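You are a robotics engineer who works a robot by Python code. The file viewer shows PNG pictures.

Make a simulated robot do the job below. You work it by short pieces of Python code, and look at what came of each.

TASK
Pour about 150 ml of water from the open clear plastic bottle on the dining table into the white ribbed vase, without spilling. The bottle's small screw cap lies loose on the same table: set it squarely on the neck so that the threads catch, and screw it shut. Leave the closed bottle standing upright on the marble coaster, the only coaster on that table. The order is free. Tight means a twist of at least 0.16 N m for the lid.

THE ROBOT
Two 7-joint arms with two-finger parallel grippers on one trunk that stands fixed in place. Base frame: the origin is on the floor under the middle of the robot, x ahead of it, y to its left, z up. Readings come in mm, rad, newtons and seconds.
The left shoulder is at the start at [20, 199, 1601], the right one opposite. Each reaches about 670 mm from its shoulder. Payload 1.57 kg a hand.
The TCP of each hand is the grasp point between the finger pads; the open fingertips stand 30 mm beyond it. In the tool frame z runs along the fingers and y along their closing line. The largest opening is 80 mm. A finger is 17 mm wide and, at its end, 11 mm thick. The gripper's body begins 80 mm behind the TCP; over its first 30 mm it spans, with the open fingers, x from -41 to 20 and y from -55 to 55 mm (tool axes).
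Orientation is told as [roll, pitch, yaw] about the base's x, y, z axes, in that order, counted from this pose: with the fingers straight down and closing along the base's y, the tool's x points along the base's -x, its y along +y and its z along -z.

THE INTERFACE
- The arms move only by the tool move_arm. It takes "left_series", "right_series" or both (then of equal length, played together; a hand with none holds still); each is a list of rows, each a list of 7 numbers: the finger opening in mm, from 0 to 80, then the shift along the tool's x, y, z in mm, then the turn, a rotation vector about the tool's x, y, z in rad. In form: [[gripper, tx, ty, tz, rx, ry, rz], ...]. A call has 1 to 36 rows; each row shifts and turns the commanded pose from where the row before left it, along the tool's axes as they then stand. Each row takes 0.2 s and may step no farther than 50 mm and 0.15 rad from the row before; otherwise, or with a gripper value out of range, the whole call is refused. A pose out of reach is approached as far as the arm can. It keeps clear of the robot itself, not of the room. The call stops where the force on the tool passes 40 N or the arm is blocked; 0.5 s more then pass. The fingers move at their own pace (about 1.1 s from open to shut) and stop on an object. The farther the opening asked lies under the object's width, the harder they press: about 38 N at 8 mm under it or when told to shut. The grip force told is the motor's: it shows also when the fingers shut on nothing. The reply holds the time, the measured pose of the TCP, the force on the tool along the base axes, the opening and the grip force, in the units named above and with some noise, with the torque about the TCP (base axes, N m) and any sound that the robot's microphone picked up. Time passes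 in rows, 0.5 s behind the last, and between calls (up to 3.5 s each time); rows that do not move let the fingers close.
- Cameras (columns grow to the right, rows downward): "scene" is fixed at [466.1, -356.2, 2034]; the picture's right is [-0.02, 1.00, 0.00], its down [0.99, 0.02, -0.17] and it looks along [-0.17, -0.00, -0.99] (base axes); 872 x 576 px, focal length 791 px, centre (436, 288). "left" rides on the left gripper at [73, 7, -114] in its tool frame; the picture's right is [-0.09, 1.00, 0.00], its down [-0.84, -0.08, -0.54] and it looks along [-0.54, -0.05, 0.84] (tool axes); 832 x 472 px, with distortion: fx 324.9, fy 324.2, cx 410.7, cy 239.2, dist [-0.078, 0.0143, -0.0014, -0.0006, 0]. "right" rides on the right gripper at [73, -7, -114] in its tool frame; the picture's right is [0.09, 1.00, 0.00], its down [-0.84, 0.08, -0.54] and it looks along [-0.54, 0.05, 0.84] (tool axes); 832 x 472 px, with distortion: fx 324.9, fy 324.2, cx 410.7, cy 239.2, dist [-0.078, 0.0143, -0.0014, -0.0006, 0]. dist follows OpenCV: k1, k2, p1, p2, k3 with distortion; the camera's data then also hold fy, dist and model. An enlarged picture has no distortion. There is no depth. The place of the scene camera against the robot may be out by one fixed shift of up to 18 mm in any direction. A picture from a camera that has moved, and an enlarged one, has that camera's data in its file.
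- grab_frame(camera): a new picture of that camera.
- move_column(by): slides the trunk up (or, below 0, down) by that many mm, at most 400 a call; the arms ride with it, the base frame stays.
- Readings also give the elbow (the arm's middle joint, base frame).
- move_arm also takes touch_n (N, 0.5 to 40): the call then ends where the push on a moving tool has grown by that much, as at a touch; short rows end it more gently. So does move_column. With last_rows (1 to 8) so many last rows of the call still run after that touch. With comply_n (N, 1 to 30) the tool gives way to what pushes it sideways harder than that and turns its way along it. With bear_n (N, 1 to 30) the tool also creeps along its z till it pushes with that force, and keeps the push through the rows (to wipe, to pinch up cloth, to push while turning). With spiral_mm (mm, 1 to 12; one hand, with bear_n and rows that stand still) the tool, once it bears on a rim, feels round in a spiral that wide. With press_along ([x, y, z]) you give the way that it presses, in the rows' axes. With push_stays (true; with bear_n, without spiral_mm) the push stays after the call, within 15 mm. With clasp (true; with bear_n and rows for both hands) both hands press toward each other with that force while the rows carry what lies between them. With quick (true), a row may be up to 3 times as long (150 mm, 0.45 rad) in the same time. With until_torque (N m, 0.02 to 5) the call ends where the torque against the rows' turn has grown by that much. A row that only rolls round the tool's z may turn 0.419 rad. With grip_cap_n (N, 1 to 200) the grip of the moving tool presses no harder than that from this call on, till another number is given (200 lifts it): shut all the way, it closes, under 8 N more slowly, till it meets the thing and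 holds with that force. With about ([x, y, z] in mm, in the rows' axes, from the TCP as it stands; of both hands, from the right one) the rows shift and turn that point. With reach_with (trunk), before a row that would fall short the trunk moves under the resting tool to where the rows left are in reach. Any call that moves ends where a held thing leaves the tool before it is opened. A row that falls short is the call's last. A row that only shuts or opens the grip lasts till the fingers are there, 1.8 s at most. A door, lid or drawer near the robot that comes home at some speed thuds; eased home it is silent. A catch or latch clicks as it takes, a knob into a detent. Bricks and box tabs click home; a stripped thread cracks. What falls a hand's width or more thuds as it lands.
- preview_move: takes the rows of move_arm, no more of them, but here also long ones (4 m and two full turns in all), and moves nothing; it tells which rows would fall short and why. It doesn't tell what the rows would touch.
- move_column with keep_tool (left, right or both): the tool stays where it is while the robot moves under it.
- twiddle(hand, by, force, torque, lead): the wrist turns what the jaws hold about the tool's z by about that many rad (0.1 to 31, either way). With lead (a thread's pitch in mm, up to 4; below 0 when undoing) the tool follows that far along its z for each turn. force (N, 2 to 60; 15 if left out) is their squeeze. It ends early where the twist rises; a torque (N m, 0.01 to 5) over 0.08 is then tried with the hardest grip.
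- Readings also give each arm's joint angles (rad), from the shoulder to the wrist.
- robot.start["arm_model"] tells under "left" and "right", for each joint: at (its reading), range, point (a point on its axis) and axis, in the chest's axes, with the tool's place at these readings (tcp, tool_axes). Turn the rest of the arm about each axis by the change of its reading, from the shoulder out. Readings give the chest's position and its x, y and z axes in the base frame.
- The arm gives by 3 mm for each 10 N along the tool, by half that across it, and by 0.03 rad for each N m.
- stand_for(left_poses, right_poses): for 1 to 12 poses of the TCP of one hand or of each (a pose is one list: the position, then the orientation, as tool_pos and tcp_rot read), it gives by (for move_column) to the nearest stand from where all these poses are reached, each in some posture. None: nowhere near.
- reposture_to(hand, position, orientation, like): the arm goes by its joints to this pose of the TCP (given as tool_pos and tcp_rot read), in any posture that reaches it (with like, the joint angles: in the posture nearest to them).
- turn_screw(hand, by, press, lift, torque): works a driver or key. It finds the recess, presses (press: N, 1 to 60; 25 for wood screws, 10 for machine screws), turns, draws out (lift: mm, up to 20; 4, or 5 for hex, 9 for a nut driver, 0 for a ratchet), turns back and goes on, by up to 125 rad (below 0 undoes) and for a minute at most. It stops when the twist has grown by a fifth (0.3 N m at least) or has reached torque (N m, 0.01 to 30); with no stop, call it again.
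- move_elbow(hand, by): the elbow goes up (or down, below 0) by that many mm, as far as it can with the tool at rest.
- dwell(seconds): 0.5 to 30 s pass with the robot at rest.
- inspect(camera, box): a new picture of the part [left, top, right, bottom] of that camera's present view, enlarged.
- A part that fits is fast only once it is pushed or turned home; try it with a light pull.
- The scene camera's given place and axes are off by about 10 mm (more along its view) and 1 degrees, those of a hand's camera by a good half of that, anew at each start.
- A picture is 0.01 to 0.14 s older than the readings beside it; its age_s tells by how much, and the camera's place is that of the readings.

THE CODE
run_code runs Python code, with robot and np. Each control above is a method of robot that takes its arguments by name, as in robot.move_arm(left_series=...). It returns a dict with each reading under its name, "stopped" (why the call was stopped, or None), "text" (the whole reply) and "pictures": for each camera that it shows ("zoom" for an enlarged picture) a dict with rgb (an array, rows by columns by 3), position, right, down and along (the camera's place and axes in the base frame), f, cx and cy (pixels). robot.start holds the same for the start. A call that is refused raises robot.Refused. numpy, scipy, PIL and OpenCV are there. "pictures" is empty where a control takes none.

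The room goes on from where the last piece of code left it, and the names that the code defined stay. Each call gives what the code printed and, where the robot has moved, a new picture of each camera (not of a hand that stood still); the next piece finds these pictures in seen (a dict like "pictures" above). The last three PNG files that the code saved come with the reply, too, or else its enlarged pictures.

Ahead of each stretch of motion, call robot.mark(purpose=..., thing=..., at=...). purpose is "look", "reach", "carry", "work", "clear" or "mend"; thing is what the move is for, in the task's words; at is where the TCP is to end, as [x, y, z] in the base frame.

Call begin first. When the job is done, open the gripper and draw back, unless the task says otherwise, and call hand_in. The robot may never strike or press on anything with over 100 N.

Request:
begin()

```text
The code runs in /workdir/runs/start0.
t: 0.0
left_tool_pos: [396.3, 296.0, 1320.2]
left_tcp_rot: [0.001, 0.0, 0.001]
left_wrist_force: [0.1, 0.0, 0.9]
left_wrist_torque: [0.0, 0.01, 0.02]
left_width: 80.0
left_grip_force: 0.1
left_joint angles: [1.107, 0.834, -1.103, 1.321, 1.248, -1.6, 0.41]
left_elbow: [184.4, 358.0, 1529.3]
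right_tool_pos: [233.8, -327.4, 1361.2]
right_tcp_rot: [-0.002, -0.001, 0.001]
right_wrist_force: [-0.3, -0.8, -0.4]
right_wrist_torque: [-0.02, 0.0, -0.02]
right_width: 80.1
right_grip_force: 0.0
right_joint angles: [0.145, 1.623, -0.309, 2.227, 1.51, -1.41, 0.648]
right_elbow: [46.4, -436.5, 1606.5]
trunk travel left (down, up): [-976.0, 264.0]
chest position: [-0.5, 0.6, 1601.0]
chest axes: [[1.0, -0.0002, 0.0], [0.0002, 1.0, 0.0], [0.0, 0.0, 1.0]]
at 0 s; pictures: scene, right, left
```

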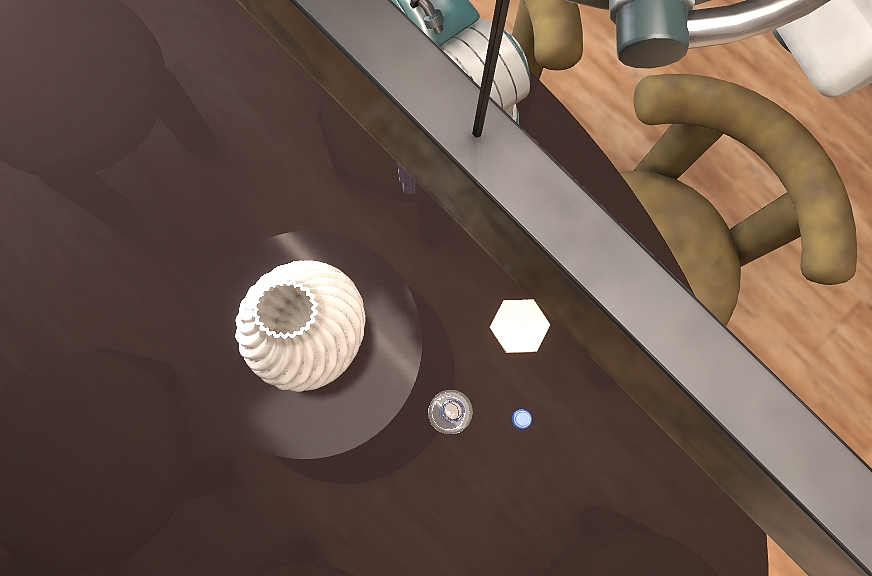

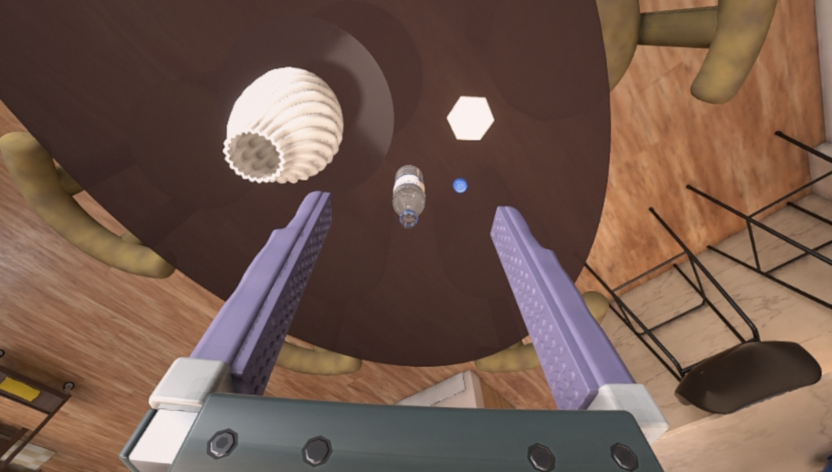

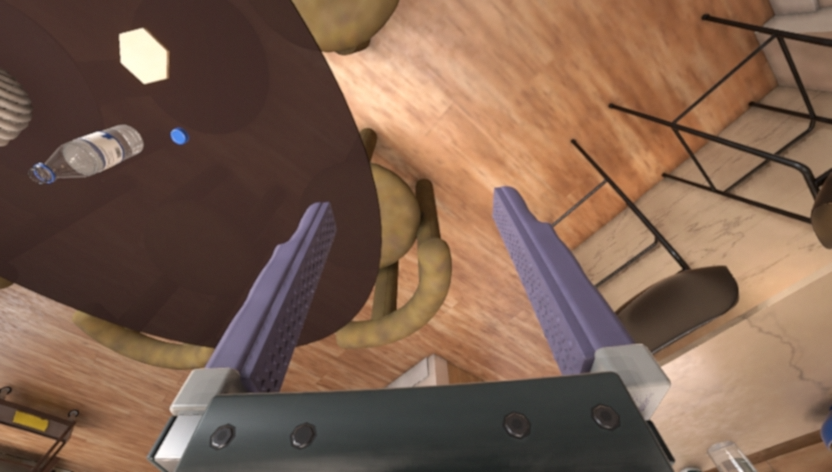

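```python
import pprint
s=robot.start
for k,v in s.items():
    if k=='pictures':
        for c,p in v.items():
            print(c,{kk:(vv if kk!='rgb' else vv.shape) for kk,vv in p.items()})
    elif k!='text':
        print(k); pprint.pprint(v,width=200)
r=robot.inspect(camera='scene',box=[400,280,570,450])
print(r['text'])
r2=robot.inspect(camera='left',box=[0,10,220,210])
r3=robot.inspect(camera='right',box=[360,80,520,240])
```

```text
stopped
None
t
0.0
left_tool_pos
[396.3, 296.0, 1320.2]
left_tcp_rot
[0.001, 0.0, 0.001]
left_wrist_force
[0.1, 0.0, 0.9]
left_wrist_torque
[0.0, 0.01, 0.02]
left_width
80.0
left_grip_force
0.1
left_joint angles
[1.107, 0.834, -1.103, 1.321, 1.248, -1.6, 0.41]
left_elbow
[184.4, 358.0, 1529.3]
right_tool_pos
[233.8, -327.4, 1361.2]
right_tcp_rot
[-0.002, -0.001, 0.001]
right_wrist_force
[-0.3, -0.8, -0.4]
right_wrist_torque
[-0.02, 0.0, -0.02]
right_width
80.1
right_grip_force
0.0
right_joint angles
[0.145, 1.623, -0.309, 2.227, 1.51, -1.41, 0.648]
right_elbow
[46.4, -436.5, 1606.5]
trunk travel left (down, up)
[-976.0, 264.0]
chest position
[-0.5, 0.6, 1601.0]
chest axes
[[1.0, -0.0002, 0.0], [0.0002, 1.0, 0.0], [0.0, 0.0, 1.0]]
scene {'position': array([ 466.1, -356.2, 2034. ]), 'right': array([-0.0154,  0.9999,  0.    ]), 'down': array([ 0.9853,  0.0151, -0.1703]), 'along': array([-0.1703, -0.0026, -0.9854]), 'f': 791.3, 'cx': 436.0, 'cy': 288.0, 'age_s': 0.103, 'rgb': (576, 872, 3)}
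right {'position': array([ 161.5, -334.6, 1474.8]), 'right': array([-9.240e-02,  9.957e-01, -3.000e-04]), 'down': array([0.8361, 0.0778, 0.543 ]), 'along': array([ 0.5407,  0.05  , -0.8398]), 'f': 324.9, 'cx': 410.7, 'cy': 239.2, 'fy': 324.2, 'dist': array([-0.078 ,  0.0143, -0.0014, -0.0006,  0.    ]), 'model': 'radial', 'age_s': 0.034, 'rgb': (472, 832, 3)}
left {'position': array([ 323.8,  301.6, 1433.3]), 'right': array([ 9.300e-02,  9.956e-01, -3.000e-04]), 'down': array([ 0.8362, -0.078 ,  0.5429]), 'along': array([ 0.5405, -0.0507, -0.8398]), 'f': 324.9, 'cx': 410.7, 'cy': 239.2, 'fy': 324.2, 'dist': array([-0.078 ,  0.0143, -0.0014, -0.0006,  0.    ]), 'model': 'radial', 'age_s': 0.034, 'rgb': (472, 832, 3)}
arm_model
{'left': {'at': [1.10689, 0.83409, -1.10287, 1.32104, 1.24721, -1.60064, 0.40963],
          'axis': [[0.0, -1.0, 0.0], [0.4475, 0.0, 0.8943], [-0.6008, -0.7407, 0.3006], [-0.1006, -0.303, -0.9477], [-0.9169, 0.398, -0.0299], [-0.3981, -0.9173, 0.0], [0.0, 0.0, 1.0]],
          'point': [[20.0, 137.8, 0.0], [20.0, 198.9, 0.0], [63.1, 252.1, -21.6], [184.5, 360.4, -69.1], [259.4, 355.0, -75.3], [397.1, 295.2, -70.8], [397.1, 295.2, -125.8]],
          'range': [[-1.15192, 2.96706], [-0.40143, 2.56563], [-2.56563, 2.56563], [0.03491, 2.51327], [-2.86234, 2.86234], [-2.00713, 2.00713], [-3.00197, 3.00197]],
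          'slides': [False, False, False, False, False, False, False],
          'tcp': [397.1, 295.2, -280.8],
          'tool_axes': [[-1.0, -0.0001, 0.0], [-0.0001, 1.0, 0.0], [0.0, 0.0, -1.0]]},
 'right': {'at': [0.14504, 1.62246, -0.30927, 2.22704, 1.51041, -1.41058, 0.64769],
           'axis': [[0.0, -1.0, 0.0], [-0.9895, 0.0, -0.1445], [-0.0075, -0.9987, 0.051], [0.1637, 0.0491, 0.9853], [0.7862, 0.5968, -0.1604], [0.6047, -0.7964, 0.0005], [-0.0004, -0.001, -1.0]],
           'point': [[20.0, -137.8, 0.0], [20.0, -198.9, 0.0], [19.5, -270.6, 3.7], [44.1, -438.2, 7.9], [115.2, -417.0, -4.9], [233.3, -327.4, -29.0], [233.2, -327.5, -84.0]],
           'range': [[-1.15192, 2.96706], [-0.40143, 2.56563], [-2.56563, 2.56563], [0.03491, 2.51327], [-2.86234, 2.86234], [-2.00713, 2.00713], [-3.00197, 3.00197]],
           'slides': [False, False, False, False, False, False, False],
           'tcp': [233.2, -327.6, -239.0],
           'tool_axes': [[-1.0, -0.0017, 0.0004], [-0.0017, 1.0, -0.001], [-0.0004, -0.001, -1.0]]}}
3.39 times; it has an f, cx and cy of its own
at 0 s; pictures: 002_zoom.png, 003_zoom.png, 004_zoom.png
```

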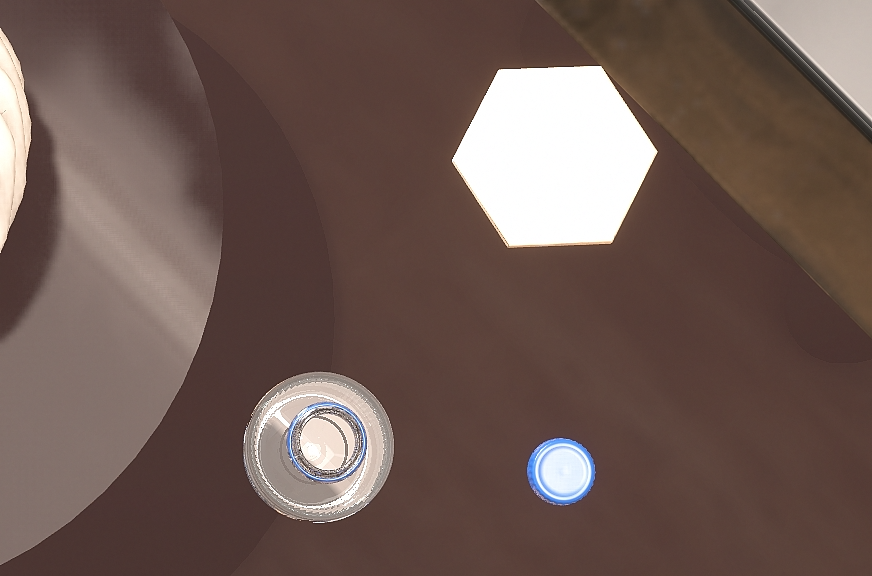

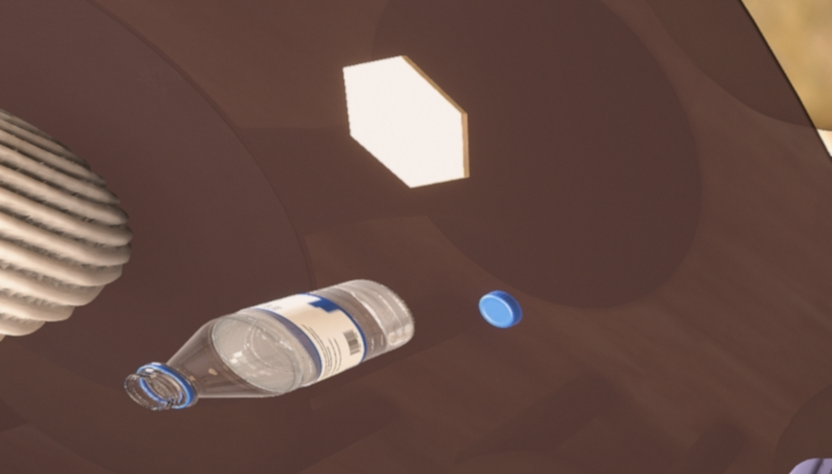

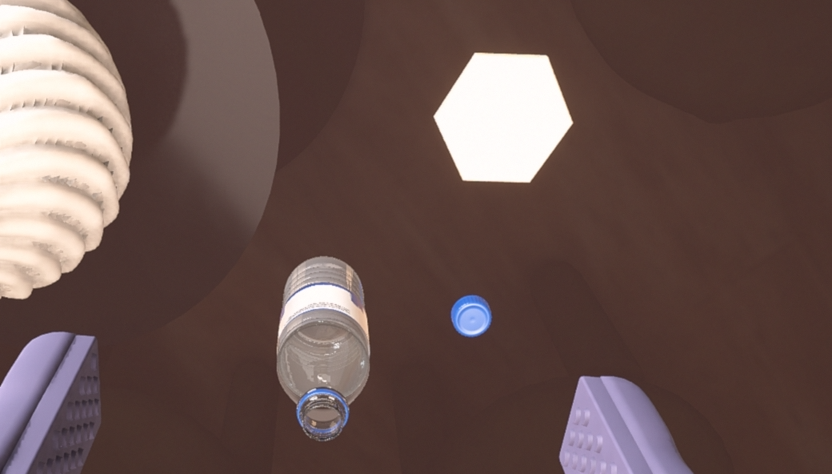

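```python
import cv2
from PIL import Image
from scipy.spatial.transform import Rotation as Rot
from scipy.optimize import least_squares
np.set_printoptions(precision=3,suppress=True,linewidth=200)
def ray(p,u,v):
    if 'dist' in p and p.get('dist') is not None:
        K=np.array([[p['f'],0,p['cx']],[0,p.get('fy',p['f']),p['cy']],[0,0,1]])
        x,y=cv2.undistortPointsIter(np.array([[[u,v]]],float),K,np.array(p['dist']),None,None,(3,100,1e-9))[0,0]
    else:
        x=(u-p['cx'])/p['f']; y=(v-p['cy'])/p.get('fy',p['f'])
    d=np.array(p['right'])*x+np.array(p['down'])*y+np.array(p['along'])
    return np.array(p['position'],float),d/np.linalg.norm(d)
def proj(p,X):
    X=np.atleast_2d(np.array(X,float))-np.array(p['position'])
    z=X@p['along']; x=X@p['right']/z; y=X@p['down']/z
    if 'dist' in p and p.get('dist') is not None:
        k1,k2,p1,p2,k3=p['dist']; r2=x*x+y*y; q=1+k1*r2+k2*r2*r2+k3*r2**3
        x,y=x*q+2*p1*x*y+p2*(r2+2*x*x), y*q+p1*(r2+2*y*y)+2*p2*x*y
    return np.c_[p['f']*x+p['cx'],p.get('fy',p['f'])*y+p['cy']]
def tri(obs):
    A=np.zeros((3,3));b=np.zeros(3);R=[ray(*o) for o in obs]
    for o,d in R:
        M=np.eye(3)-np.outer(d,d);A+=M;b+=M@o
    X=np.linalg.solve(A,b)
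    return X,[round(float(np.linalg.norm(np.cross(X-o,d))),1) for o,d in R]
def onz(p,u,v,z):
    o,d=ray(p,u,v); return o+d*(z-o[2])/d[2]
S0=r['pictures']['zoom'];L0=r2['pictures']['zoom'];R0=r3['pictures']['zoom']
for p in (S0,L0,R0): print({k:v for k,v in p.items() if k!='rgb'})
print('cap',tri([(S0,562,472),(L0,498,310),(R0,472,319)]), tri([(L0,498,310),(R0,472,319)]))
print('mouth',tri([(S0,328,443),(L0,144,390),(R0,322,419)]),tri([(L0,144,390),(R0,322,419)]))
hs=[(499,69),(601,66),(657,152),(611,242),(508,246),(452,160)]
hl=[(343,68),(404,56),(461,114),(464,178),(412,187),(350,134)]
hr=[(475,53),(548,55),(573,122),(529,182),(463,180),(434,117)]
for a,b,c in zip(hs,hl,hr): print('hex',tri([(S0,*a),(L0,*b),(R0,*c)]),tri([(L0,*b),(R0,*c)]))
P0=robot.start['pictures']
print('vase',tri([(P0['scene'],286,309),(P0['right'],254,157)]))
ra=robot.inspect(camera='scene',box=[180,210,460,490])
rb=robot.inspect(camera='right',box=[200,0,430,210])
rc=robot.inspect(camera='left',box=[20,110,200,200])
```

```text
{'position': array([ 466.1, -356.2, 2034. ]), 'right': array([-0.015,  1.   ,  0.   ]), 'down': array([ 0.985,  0.015, -0.17 ]), 'along': array([-0.17 , -0.003, -0.985]), 'f': 2681.0, 'cx': 270.0, 'cy': 27.1, 'age_s': 0.103}
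{'position': array([ 323.8,  301.6, 1433.3]), 'right': array([ 0.093,  0.996, -0.   ]), 'down': array([ 0.836, -0.078,  0.543]), 'along': array([ 0.54 , -0.051, -0.84 ]), 'f': 684.8, 'cx': 1009.2, 'cy': 536.4, 'age_s': 0.034}
{'position': array([ 161.5, -334.6, 1474.8]), 'right': array([-0.092,  0.996, -0.   ]), 'down': array([0.836, 0.078, 0.543]), 'along': array([ 0.541,  0.05 , -0.84 ]), 'f': 935.5, 'cx': 328.4, 'cy': 471.1, 'age_s': 0.034}
cap (array([ 454.818, -204.184,  767.354]), [16.0, 4.6, 14.6]) (array([ 451.056, -191.883,  780.231]), [2.6, 2.6])
mouth (array([ 445.284, -322.968,  972.341]), [11.0, 3.5, 10.9]) (array([ 441.073, -312.258,  980.218]), [1.5, 1.5])
hex (array([ 260.842, -235.147,  762.125]), [14.6, 4.8, 13.2]) (array([ 258.788, -223.65 ,  775.376]), [1.3, 1.3])
hex (array([ 257.738, -184.26 ,  759.346]), [16.2, 5.2, 14.1]) (array([ 255.668, -172.634,  773.073]), [1.3, 1.3])
hex (array([ 299.829, -157.567,  762.824]), [16.7, 5.0, 14.6]) (array([ 297.218, -145.929,  776.587]), [1.3, 1.3])
hex (array([ 344.758, -180.134,  762.792]), [16.1, 4.4, 14.4]) (array([ 342.051, -168.287,  776.119]), [1.5, 1.5])
hex (array([ 347.65 , -229.479,  761.99 ]), [15.6, 4.6, 14.3]) (array([ 344.867, -217.052,  775.544]), [1.9, 1.9])
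hex (array([ 305.458, -257.503,  762.466]), [14.7, 5.2, 13.5]) (array([ 302.594, -245.371,  776.25 ]), [1.8, 1.8])
vase (array([ 325.793, -545.609, 1035.147]), [4.5, 4.5])
at 0 s; pictures: 005_zoom.png, 006_zoom.png, 007_zoom.png
```

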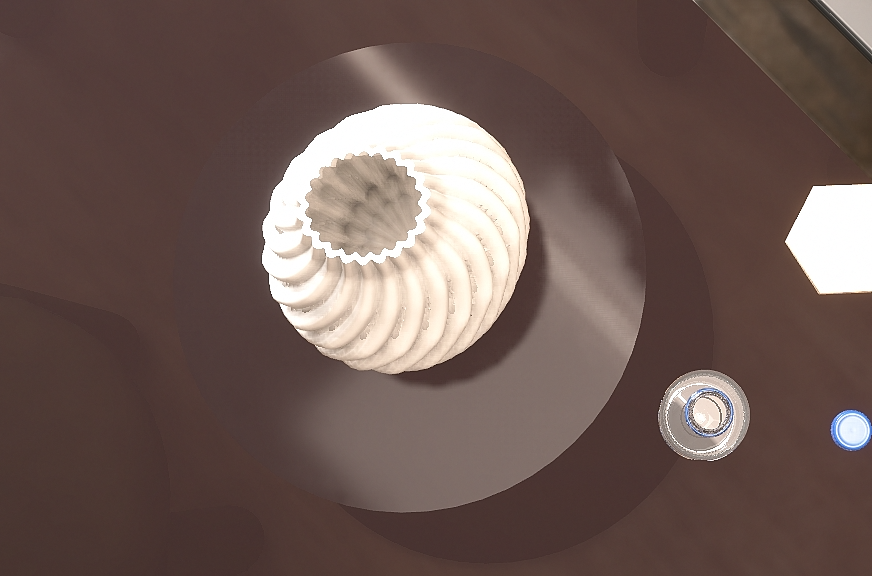

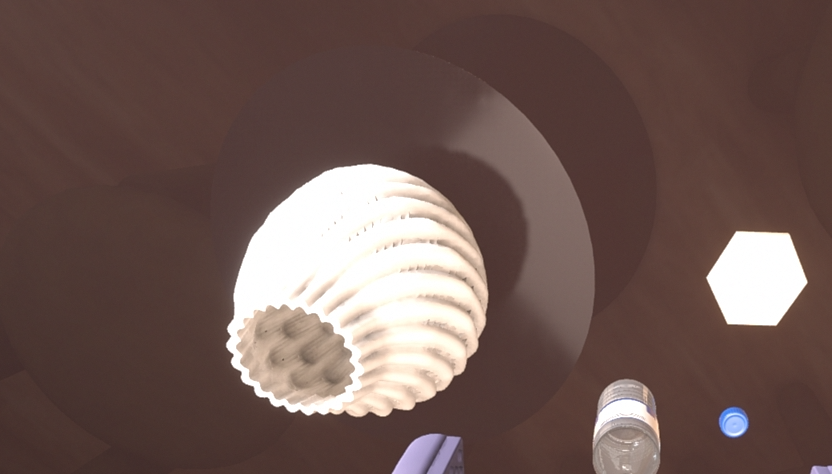

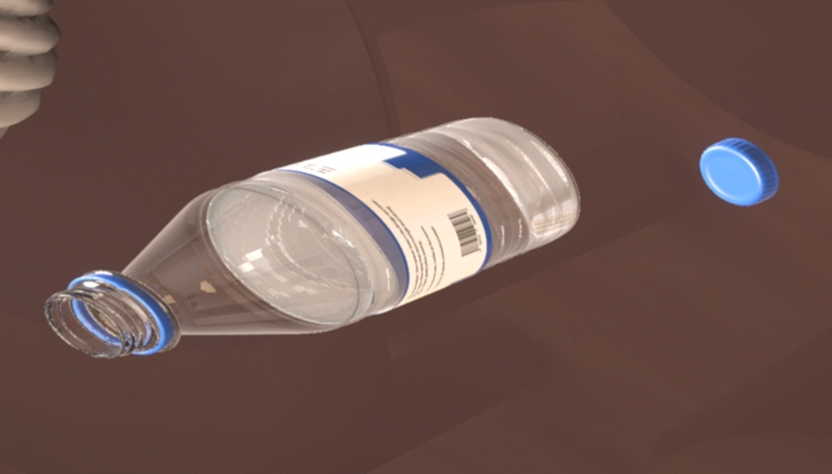

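```python
Sv=ra['pictures']['zoom'];Rv=rb['pictures']['zoom'];Lb=rc['pictures']['zoom']
a=robot.inspect(camera='scene',box=[500,400,545,440])
b=robot.inspect(camera='right',box=[440,170,480,200])
c=robot.inspect(camera='left',box=[158,120,200,152])
print(a['text'],b['text'],c['text'])
```

```text
14.40 times; it has an f, cx and cy of its own 13.90 times; it has an f, cx and cy of its own 13.39 times; it has an f, cx and cy of its own
at 0 s; pictures: 008_zoom.png, 009_zoom.png, 010_zoom.png
```

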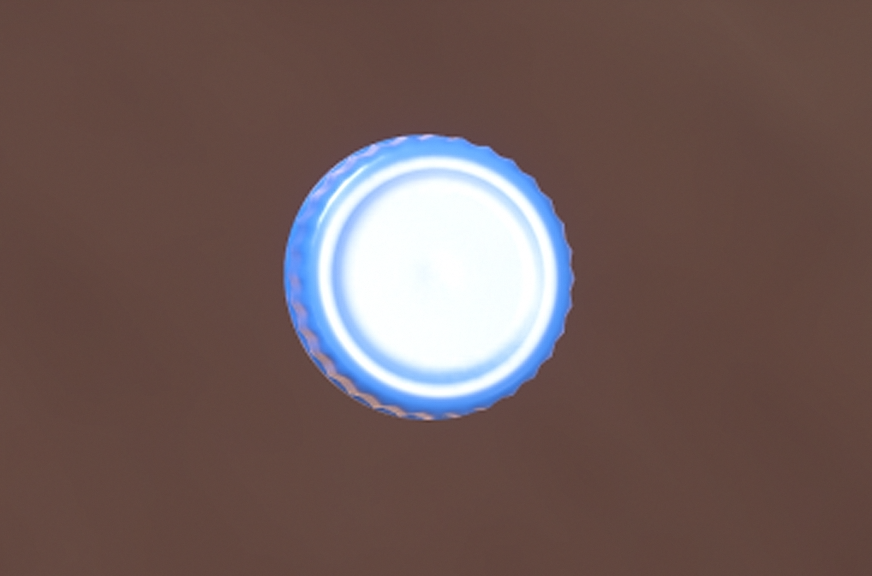

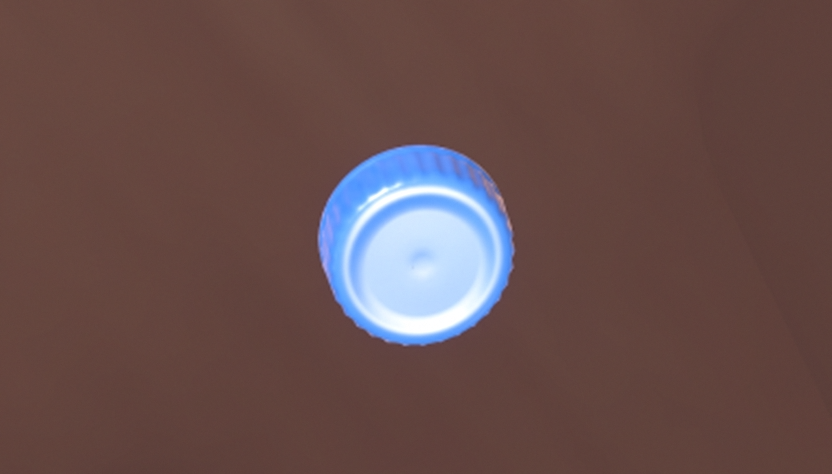

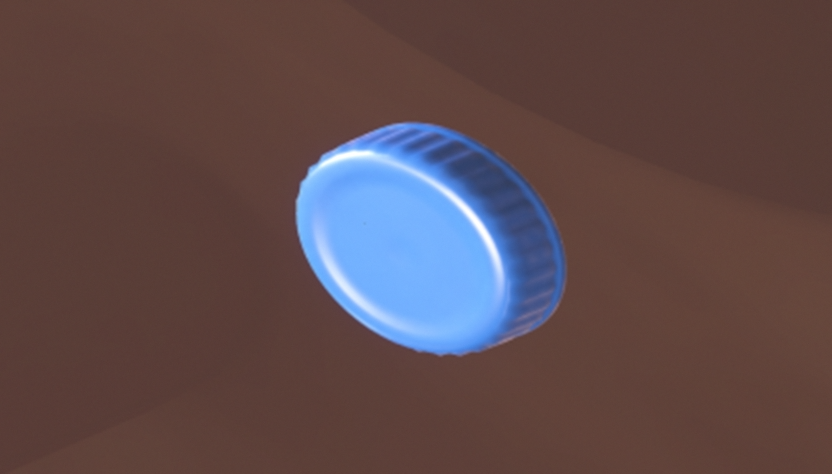

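```python
Sc=a['pictures']['zoom'];Rc=b['pictures']['zoom'];Lc=c['pictures']['zoom']
print(tri([(Lc,400,248),(Rc,422,263)]))
d=robot.inspect(camera='scene',box=[560,0,872,206])
e=robot.inspect(camera='scene',box=[330,0,640,205])
f=robot.grab_frame(camera='scene')
Ps=P0['scene']
for uv in [(520,60),(620,170),(700,310),(768,550)]: print('table edge',onz(Ps,*uv,760))
for uv in [(610,150),(597,0),(590,260),(520,340),(400,365),(200,290),(0,100)]: print('table edge R',onz(P0['right'],*uv,767))
for uv in [(295,0),(370,150),(380,250),(300,345),(50,305)]: print('table edge L',onz(P0['left'],*uv,767))
```

```text
(array([ 450.536, -192.049,  782.926]), [2.3, 2.3])
table edge [-154.12  -221.235  760.   ]
table edge [ 40.36  -54.086 760.   ]
table edge [275.612  70.229 760.   ]
table edge [648.89  159.766 760.   ]
table edge R [335.412 135.735 767.   ]
table edge R [ 65.303  -0.268 767.   ]
table edge R [640.225 210.119 767.   ]
table edge R [981.681 105.995 767.   ]
table edge R [1147.797 -280.941  767.   ]
table edge R [ 857.644 -904.83   767.   ]
table edge R [  338.743 -1227.226   767.   ]
table edge L [249.325 110.09  767.   ]
table edge L [523.957 197.581 767.   ]
table edge L [777.584 182.037 767.   ]
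table edge L [1118.687 -124.834  767.   ]
table edge L [ 894.818 -881.657  767.   ]
at 0 s; pictures: 011_zoom.png, 012_zoom.png
```

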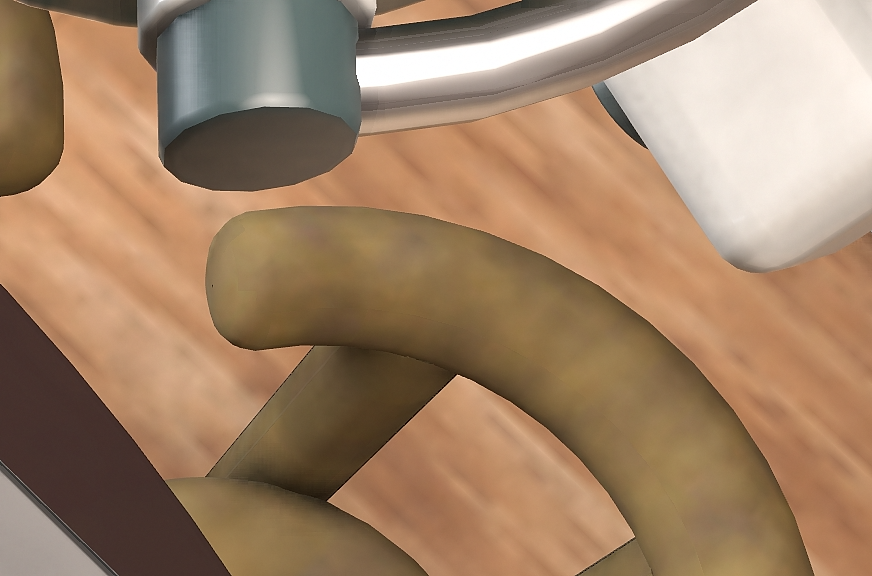

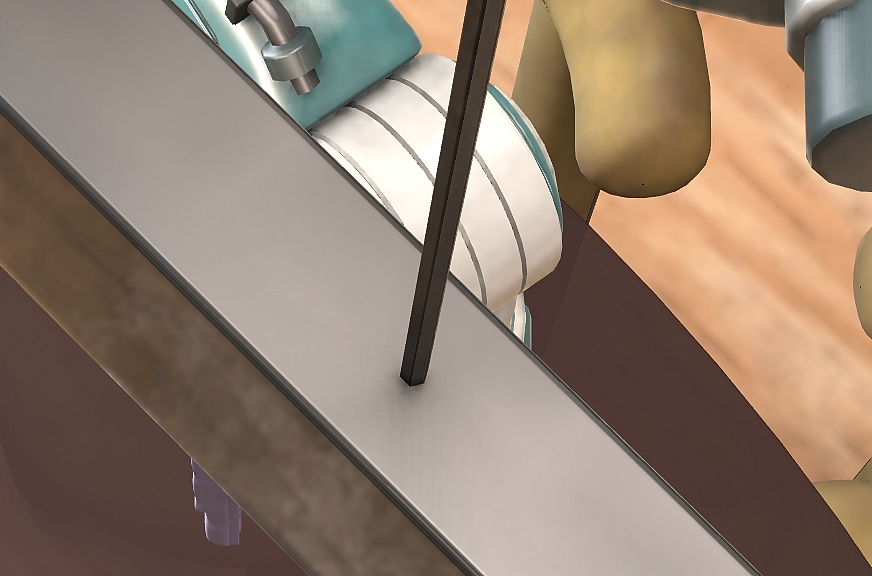

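```python
AM=robot.start['arm_model']
R0m=np.diag([-1.,1,-1])
def rpy2R(rpy): return Rot.from_euler('xyz',rpy).as_matrix()@R0m
def R2rpy(R): return Rot.from_matrix(R@R0m.T).as_euler('xyz')
def fk(h,q,chest=np.zeros(3),full=False):
    m=AM[h];R=np.eye(3);t=np.zeros(3);pts=[]
    for i in range(7):
        a=np.array(m['axis'][i]);a=a/np.linalg.norm(a);p=np.array(m['point'][i])
        pts.append(R@p+t+chest)
        Ri=Rot.from_rotvec(a*(q[i]-m['at'][i])).as_matrix()
        t=R@(p-Ri@p)+t;R=R@Ri
    P=R@np.array(m['tcp'])+t+chest;Rt=R@np.array(m['tool_axes']).T
    return (P,Rt,np.array(pts)) if full else (P,Rt)
def ik(h,P,R,cz,q0,w=0.02):
    rg=np.array(AM[h]['range']);q0=np.clip(q0,rg[:,0]+1e-3,rg[:,1]-1e-3)
    def f(q):
        p,Rt=fk(h,q,np.array([0,0,cz]))
        return np.r_[(p-P)/100,Rot.from_matrix(Rt@R.T).as_rotvec(),w*(q-q0)]
    s=least_squares(f,q0,bounds=(rg[:,0],rg[:,1]))
    return s.x,np.linalg.norm(s.fun[:3])*100,np.linalg.norm(s.fun[3:6])
D=np.radians
def side(az,down,roll=0): 
    return rpy2R([0,D(down-90),D(az)])@Rot.from_rotvec([0,0,D(roll)]).as_matrix()
poses={'grasp':([441,-312,857],side(-15,15)),'pour':([390,-445,1065],side(-35,15,85)),'coaster':([300,-196,866],side(-15,15)),
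 'cap':([451,-192,803],rpy2R([0,0,0])),'neck':([300,-196,1010],rpy2R([0,0,0])),'overneck':([300,-196,1050],rpy2R([0,0,0]))}
for k,(P,R) in poses.items():
    print(k,robot.stand_for(right_poses=[list(P)+list(R2rpy(R))])['text'])
print('all',robot.stand_for(right_poses=[list(P)+list(R2rpy(R)) for P,R in poses.values()],left_poses=[[300,-196,866]+list(R2rpy(side(-75,15)))]*6)['text'])
for cz in (1200,1170,1140):
    q=np.array(AM['right']['at'])
    for k,(P,R) in poses.items():
        q,ep,er=ik('right',np.array(P),R,cz,q)
        print(cz,k,q,round(ep,1),round(er,3),fk('right',q,np.array([0,0,cz]),True)[2][3])
    q,ep,er=ik('left',np.array([300,-196,866]),side(-75,15),cz,np.array(AM['left']['at']));print('left',q,ep,er,fk('left',q,np.array([0,0,cz]),True)[2][3])
```

```text
grasp by: -400.0
pour by: -200.0
coaster by: -400.0
cap by: -600.0
neck by: -200.0
overneck by: -100.0
all by: None
1200 grasp [ 0.175  0.747 -0.795  1.514 -0.898 -0.782  1.884] 0.1 0.004 [  70.795 -347.657 1017.798]
1200 pour [-0.081  0.65   0.297  2.206 -0.08  -1.149  2.214] 0.0 0.001 [  29.999 -349.728 1012.758]
1200 coaster [-0.36   0.506 -0.737  1.977 -1.277 -1.073  1.657] 0.0 0.001 [ -38.662 -299.424  989.381]
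1200 cap [ 1.023 -0.025  0.074  0.277 -0.079 -1.27   0.005] 1.5 0.029 [ 237.853 -194.787 1097.866]
1200 neck [ 2.372 -0.401  2.566  1.96  -2.116 -1.068 -0.984] 10.5 0.215 [ 192.827 -118.636 1346.948]
1200 overneck [ 2.498 -0.401  2.566  1.933 -2.243 -1.153 -0.882] 10.3 0.209 [ 173.065 -118.636 1367.433]
left [ 0.337 -0.045 -0.983  1.184  1.503 -0.395 -1.328] 0.12371073048700126 0.004175398364965009 [112.362 166.306 980.172]
1170 grasp [ 0.054  0.715 -0.556  1.671 -0.78  -0.733  1.615] 0.1 0.004 [  52.394 -345.293  981.78 ]
1170 pour [ 0.064  0.543  0.371  2.246 -0.014 -1.259  1.985] 0.0 0.001 [  57.299 -330.669  972.125]
1170 coaster [-0.39   0.526 -0.708  2.13  -1.209 -1.099  1.522] 0.0 0.001 [ -43.544 -304.186  963.158]
1170 cap [ 0.965 -0.004 -0.047  0.534  0.036 -1.493  0.028] 0.2 0.005 [ 231.522 -196.763 1055.274]
1170 neck [ 1.232  0.851 -0.93   2.047  1.541 -2.007  1.118] 0.1 0.001 [ 188.876 -364.884 1127.15 ]
1170 overneck [ 1.458  0.862 -1.038  1.994  1.692 -2.007  1.14 ] 0.0 0.0 [ 193.328 -365.704 1163.695]
left [ 0.691  0.112 -1.502  1.352  0.803 -0.055 -0.088] 0.043486638681148396 0.0014867466353335017 [174.807 199.719 985.739]
1140 grasp [-0.1    0.225  0.056  1.807 -0.333 -0.481  0.581] 0.1 0.003 [  22.926 -253.721  905.704]
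1140 pour [ 0.495  0.017  0.645  2.269 -0.092 -1.361  1.239] 0.0 0.001 [ 152.007 -218.728  939.775]
1140 coaster [-0.564  0.316 -0.473  2.274 -1.177 -0.878  1.254] 0.0 0.001 [ -83.771 -261.742  932.179]
1140 cap [ 0.935 -0.033  0.045  0.726 -0.056 -1.658 -0.005] 0.1 0.003 [ 228.017 -192.153 1019.203]
1140 neck [ 2.553 -0.401  2.566  1.905 -2.302 -1.203 -0.828] 10.1 0.204 [ 163.549 -118.636 1315.66 ]
1140 overneck [ 2.652 -0.401  2.566  1.832 -2.405 -1.312 -0.729] 9.4 0.186 [ 145.521 -118.636 1328.964]
left [ 0.648  0.136 -1.37   1.493  0.784 -0.218 -0.127] 0.02818892691239138 0.0010666793557810637 [169.417 205.803 951.467]
at 0 s; pictures: scene
```

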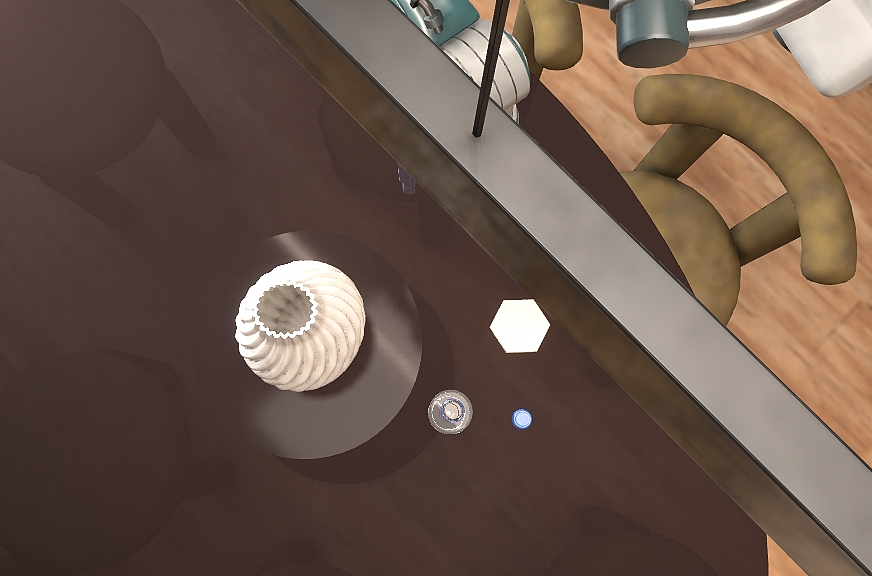

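```python
def rows_from(P0_,R0_,wps):
    rows=[];P=np.array(P0_,float);R=R0_
    for g,Pn,Rn in wps:
        Pn=np.array(Pn,float)
        rows.append([float(g)]+list(map(float,R.T@(Pn-P)))+list(map(float,Rot.from_matrix(R.T@Rn).as_rotvec())))
        P,R=Pn,Rn
    return rows
Pr=np.array(s['right_tool_pos']);Rr=rpy2R(s['right_tcp_rot'])
for dz in (420,450,480,520):
    o=np.array([0,0,dz])
    w=[(80,np.array([300,-250,900])+o,side(-15,15)),(80,np.array([441,-312,860])+o,side(-15,15)),(80,np.array([441,-330,1000])+o,side(-20,15)),
       (80,np.array([390,-445,1065])+o,side(-35,15,85)),(80,np.array([380,-300,950])+o,side(-15,15)),(80,np.array([300,-196,868])+o,side(-15,15)),
       (80,np.array([451,-192,900])+o,rpy2R([0,0,0])),(80,np.array([451,-192,800])+o,rpy2R([0,0,0])),(80,np.array([451,-192,1030])+o,rpy2R([0,0,0])),(80,np.array([300,-196,1030])+o,rpy2R([0,0,0]))]
    print(dz,robot.preview_move(right_series=rows_from(Pr,Rr,w))['text'])
```

```text
420 right hand would fall short: row 1, 2, 10 (row 1: joint 4 at its end (1 is at the shoulder); short by 79.0 mm and 0.96 rad; the last pose is in reach with the trunk moved by 50.0 mm; with reach_with the robot looks for a place from which the rows are in reach)
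450 right hand would fall short: row 1, 2, 9, 10 (row 1: joint 4 at its end (1 is at the shoulder); short by 75.0 mm and 0.977 rad; the last pose is in reach with the trunk moved by 50.0 mm; with reach_with the robot looks for a place from which the rows are in reach)
480 right hand would fall short: row 1, 2, 9, 10 (row 1: joint 4 at its end (1 is at the shoulder); short by 77.0 mm and 0.995 rad; the last pose is in reach with the trunk moved by 100.0 mm; with reach_with the robot looks for a place from which the rows are in reach)
520 right hand would fall short: row 1, 2, 4, 5, 6, 7, 9, 10 (row 1: joint 4 at its end (1 is at the shoulder); short by 87.0 mm and 0.995 rad; the last pose is in reach with the trunk moved by 150.0 mm; with reach_with the robot looks for a place from which the rows are in reach)
at 0 s; pictures: scene
```

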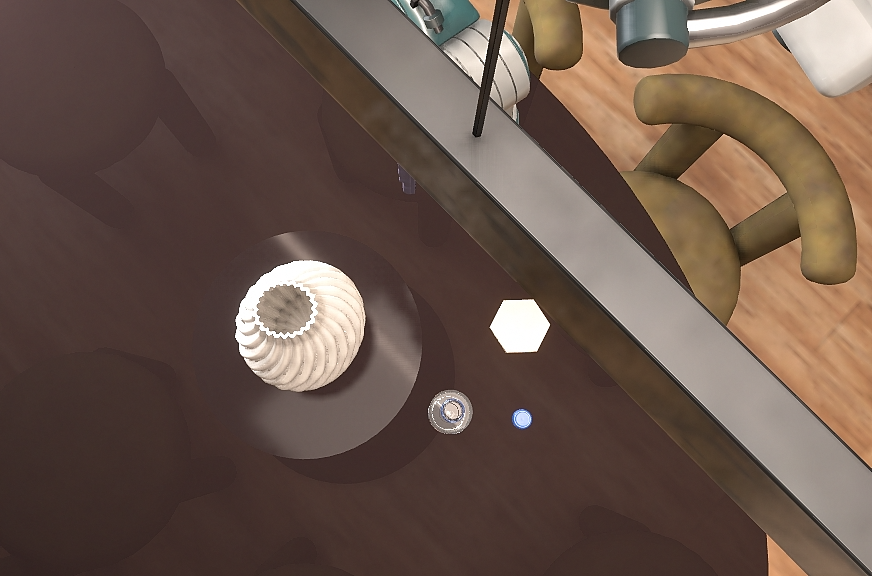

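```python
robot.mark(purpose='reach',thing='open clear plastic bottle',at=[441,-312,860])
st=robot.move_column(by=-210)
print(st['text'])
```

```text
t: 3.2
left_tool_pos: [397.1, 294.4, 1109.8]
left_tcp_rot: [0.001, 0.0, 0.001]
left_wrist_force: [-1.2, -0.1, -1.2]
left_wrist_torque: [0.01, 0.01, 0.02]
left_width: 80.0
left_grip_force: 0.1
left_joint angles: [1.1, 0.831, -1.098, 1.319, 1.241, -1.597, 0.408]
left_elbow: [182.8, 359.9, 1324.6]
right_tool_pos: [233.1, -328.0, 1152.4]
right_tcp_rot: [-0.002, -0.001, 0.001]
right_wrist_force: [0.1, -0.2, 0.3]
right_wrist_torque: [-0.01, 0.0, -0.01]
right_width: 80.1
right_grip_force: 0.0
right_joint angles: [0.152, 1.616, -0.323, 2.225, 1.501, -1.408, 0.648]
right_elbow: [44.3, -437.2, 1401.6]
trunk travel left (down, up): [-766.0, 474.0]
chest position: [0.4, -0.2, 1392.5]
chest axes: [[1.0, 0.0, 0.0], [0.0, 1.0, 0.0], [0.0, 0.0, 1.0]]
at 3 s; pictures: scene, right, left
```

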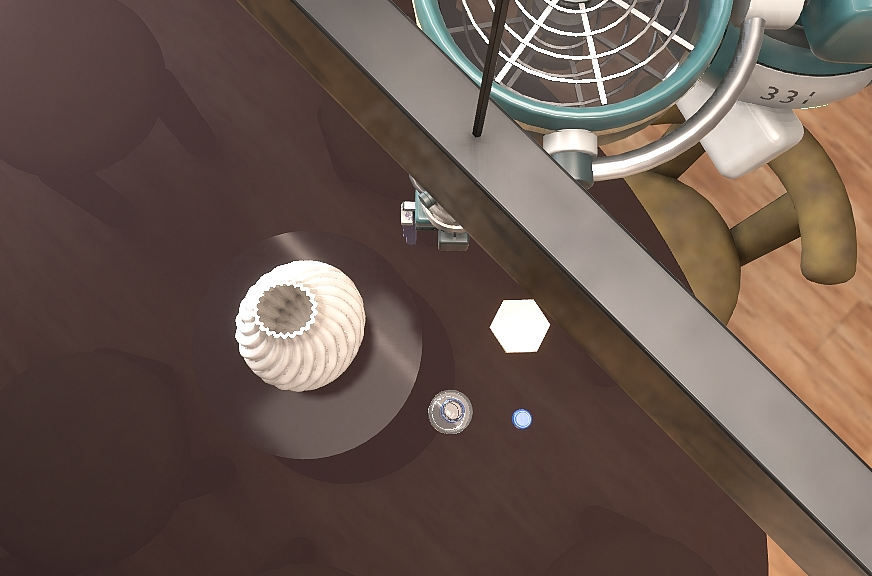

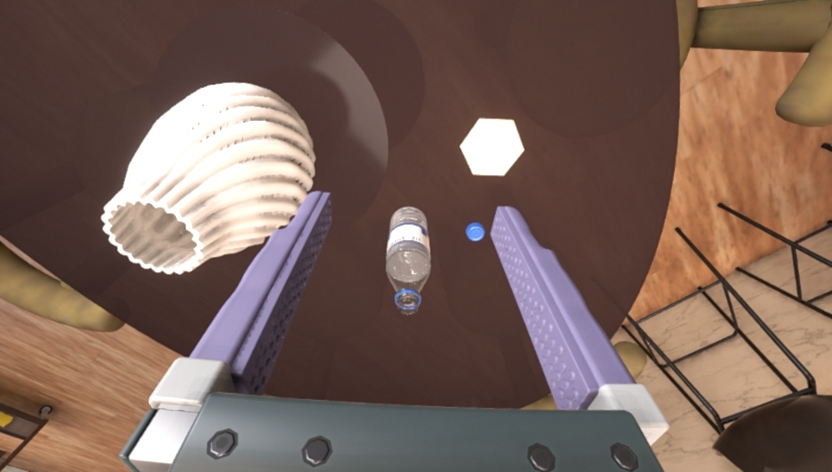

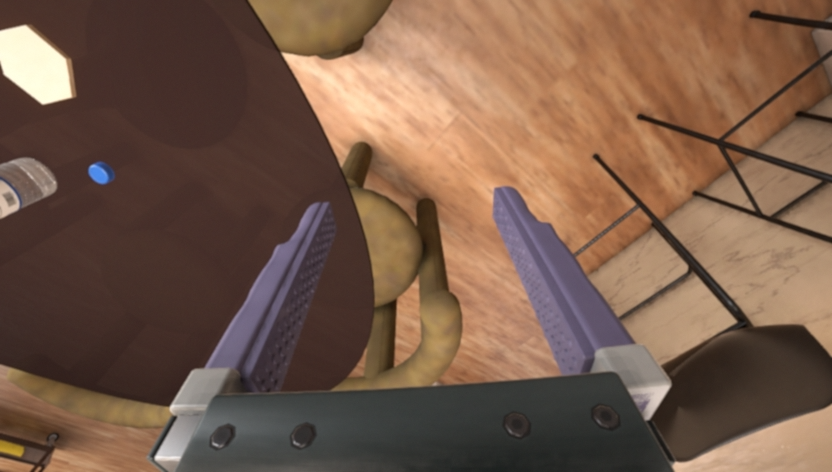

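```python
P1=dict(seen)
def shifted(p,d):
    q=dict(p);q['position']=np.array(p['position'])+np.array(d);return q
Ps1=shifted(Ps,[0,0,208.5])
print('teal cyl',tri([(Ps,653,52),(Ps1,575,176)]))
print('white corner',tri([(Ps,833,96),(Ps1,735,177)]))
z1=robot.inspect(camera='scene',box=[520,0,872,232])['pictures']['zoom']
z2=robot.inspect(camera='right',box=[90,70,340,290])['pictures']['zoom']
z3=robot.inspect(camera='right',box=[360,195,500,325])['pictures']['zoom']
```

```text
teal cyl (array([ 278.003, -251.139, 1660.705]), [1.9, 1.9])
white corner (array([ 204.305,  -45.361, 1441.551]), [0.1, 0.1])
at 3 s; pictures: 029_zoom.png, 030_zoom.png, 031_zoom.png
```

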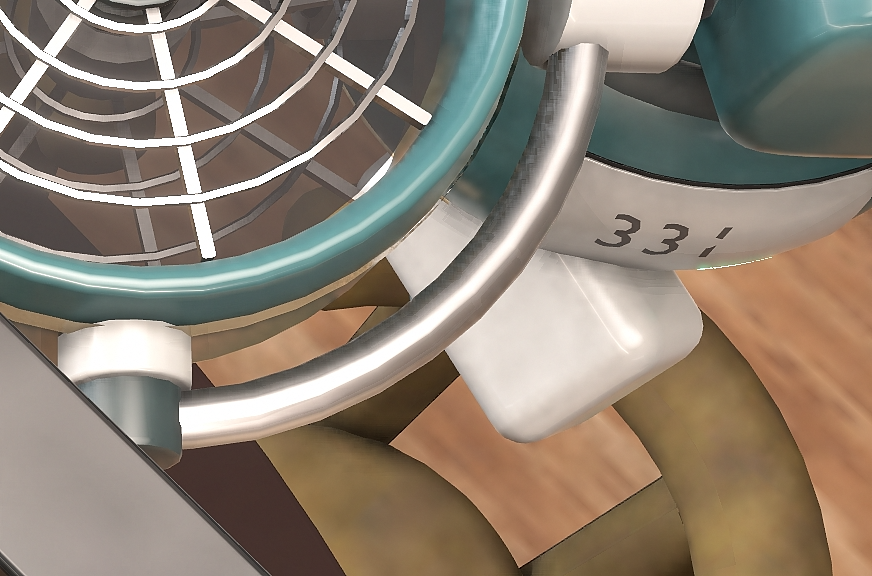

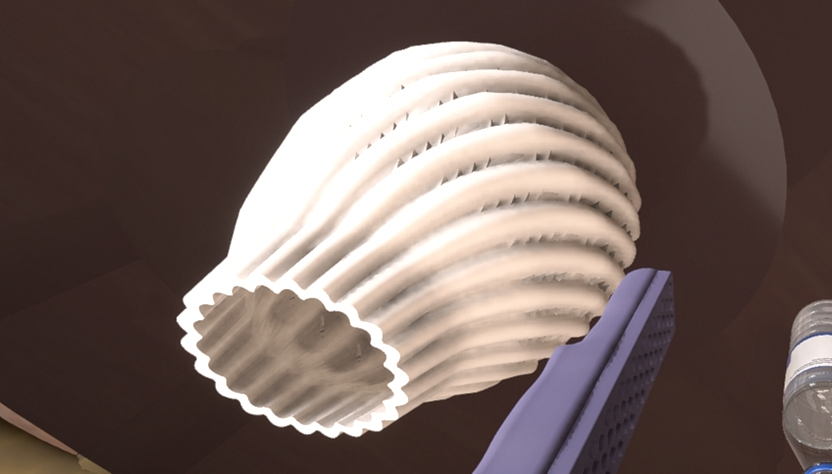

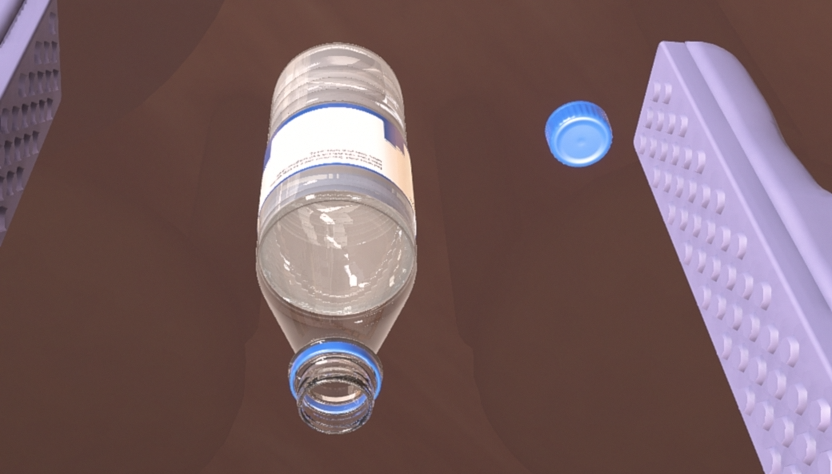

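```python
Rv1,Rb1=z2,z3
def hexcorners(p,seed=None,thr=215):
    im=p['rgb'].astype(np.float32); g=im.min(axis=2)
    m=(g>thr-60).astype(np.uint8)
    n,lab,stt,cen=cv2.connectedComponentsWithStats(m)
    k=lab[int(seed[1]),int(seed[0])]
    mm=(lab==k).astype(np.uint8)
    c=max(cv2.findContours(mm,cv2.RETR_EXTERNAL,cv2.CHAIN_APPROX_NONE)[0],key=len)
    for eps in np.linspace(2,15,27):
        ap=cv2.approxPolyDP(c,eps,True)[:,0].astype(float)
        if len(ap)==6:break
    assert len(ap)==6
    from scipy.ndimage import map_coordinates
    lines=[];cc=ap.mean(0)
    for i in range(6):
        a_,b_=ap[i],ap[(i+1)%6];t=(b_-a_)/np.linalg.norm(b_-a_);nn=np.array([t[1],-t[0]])
        if nn@(a_-cc)<0: nn=-nn
        pts=[]
        for s_ in np.linspace(.15,.85,25):
            q=a_+(b_-a_)*s_;ds=np.linspace(-6,6,121)
            v=map_coordinates(g,[q[1]+ds*nn[1],q[0]+ds*nn[0]],order=1,mode='nearest')
            gr=np.convolve(np.diff(v),np.ones(9)/9,'same');j=np.argmin(gr[5:-5])+5
            pts.append(q+nn*(ds[j]+.05))
        pts=np.array(pts);mu=pts.mean(0);vt=np.linalg.svd(pts-mu)[2];lines.append((vt[1],vt[1]@mu))
    out=[np.linalg.solve(np.array([lines[i-1][0],lines[i][0]]),[lines[i-1][1],lines[i][1]]) for i in range(6)]
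    return np.array(out)
HEX=np.array([[258.8,-223.6,776],[255.7,-172.6,776],[297.2,-145.9,776],[342,-168.3,776],[344.9,-217,776],[302.6,-245.4,776]])
def hexobs(p):
    c=hexcorners(p,proj(p,HEX.mean(0))[0]); e=proj(p,HEX); e=e-e.mean(0)+c.mean(0)
    return np.array([c[np.argmin(np.linalg.norm(c-x,axis=1))] for x in e])
Rh1=robot.inspect(camera='right',box=[450,105,535,190])['pictures']['zoom']
Lh1=robot.inspect(camera='left',box=[0,15,130,195])['pictures']['zoom']
Sb=robot.inspect(camera='scene',box=[420,380,484,444])['pictures']['zoom']
for n,p in [('S0',S0),('L0',L0),('R0',R0),('Rh1',Rh1)]:
    print(n,hexobs(p).round(1).tolist())
print({k:v for k,v in Lh1.items() if k!='rgb'})
```

```text
S0 [[498.1, 68.8], [600.2, 65.2], [657.3, 151.2], [611.5, 242.3], [507.4, 247.6], [450.9, 160.5]]
L0 [[342.5, 67.0], [399.7, 55.3], [461.2, 113.5], [463.1, 177.4], [409.8, 187.5], [350.0, 135.1]]
R0 [[474.3, 52.4], [546.8, 54.5], [572.7, 122.7], [529.4, 182.1], [462.1, 180.1], [432.8, 116.1]]
Rh1 [[345.6, 75.0], [533.4, 98.0], [587.4, 252.1], [471.5, 394.3], [304.2, 389.0], [233.2, 235.1]]
{'position': array([ 323.5,  301.5, 1222.5]), 'right': array([0.092, 0.996, 0.   ]), 'down': array([ 0.836, -0.078,  0.543]), 'along': array([ 0.541, -0.05 , -0.84 ]), 'f': 759.8, 'cx': 1119.8, 'cy': 582.1, 'age_s': 0.031}
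at 3 s; pictures: 032_zoom.png, 033_zoom.png, 034_zoom.png
```

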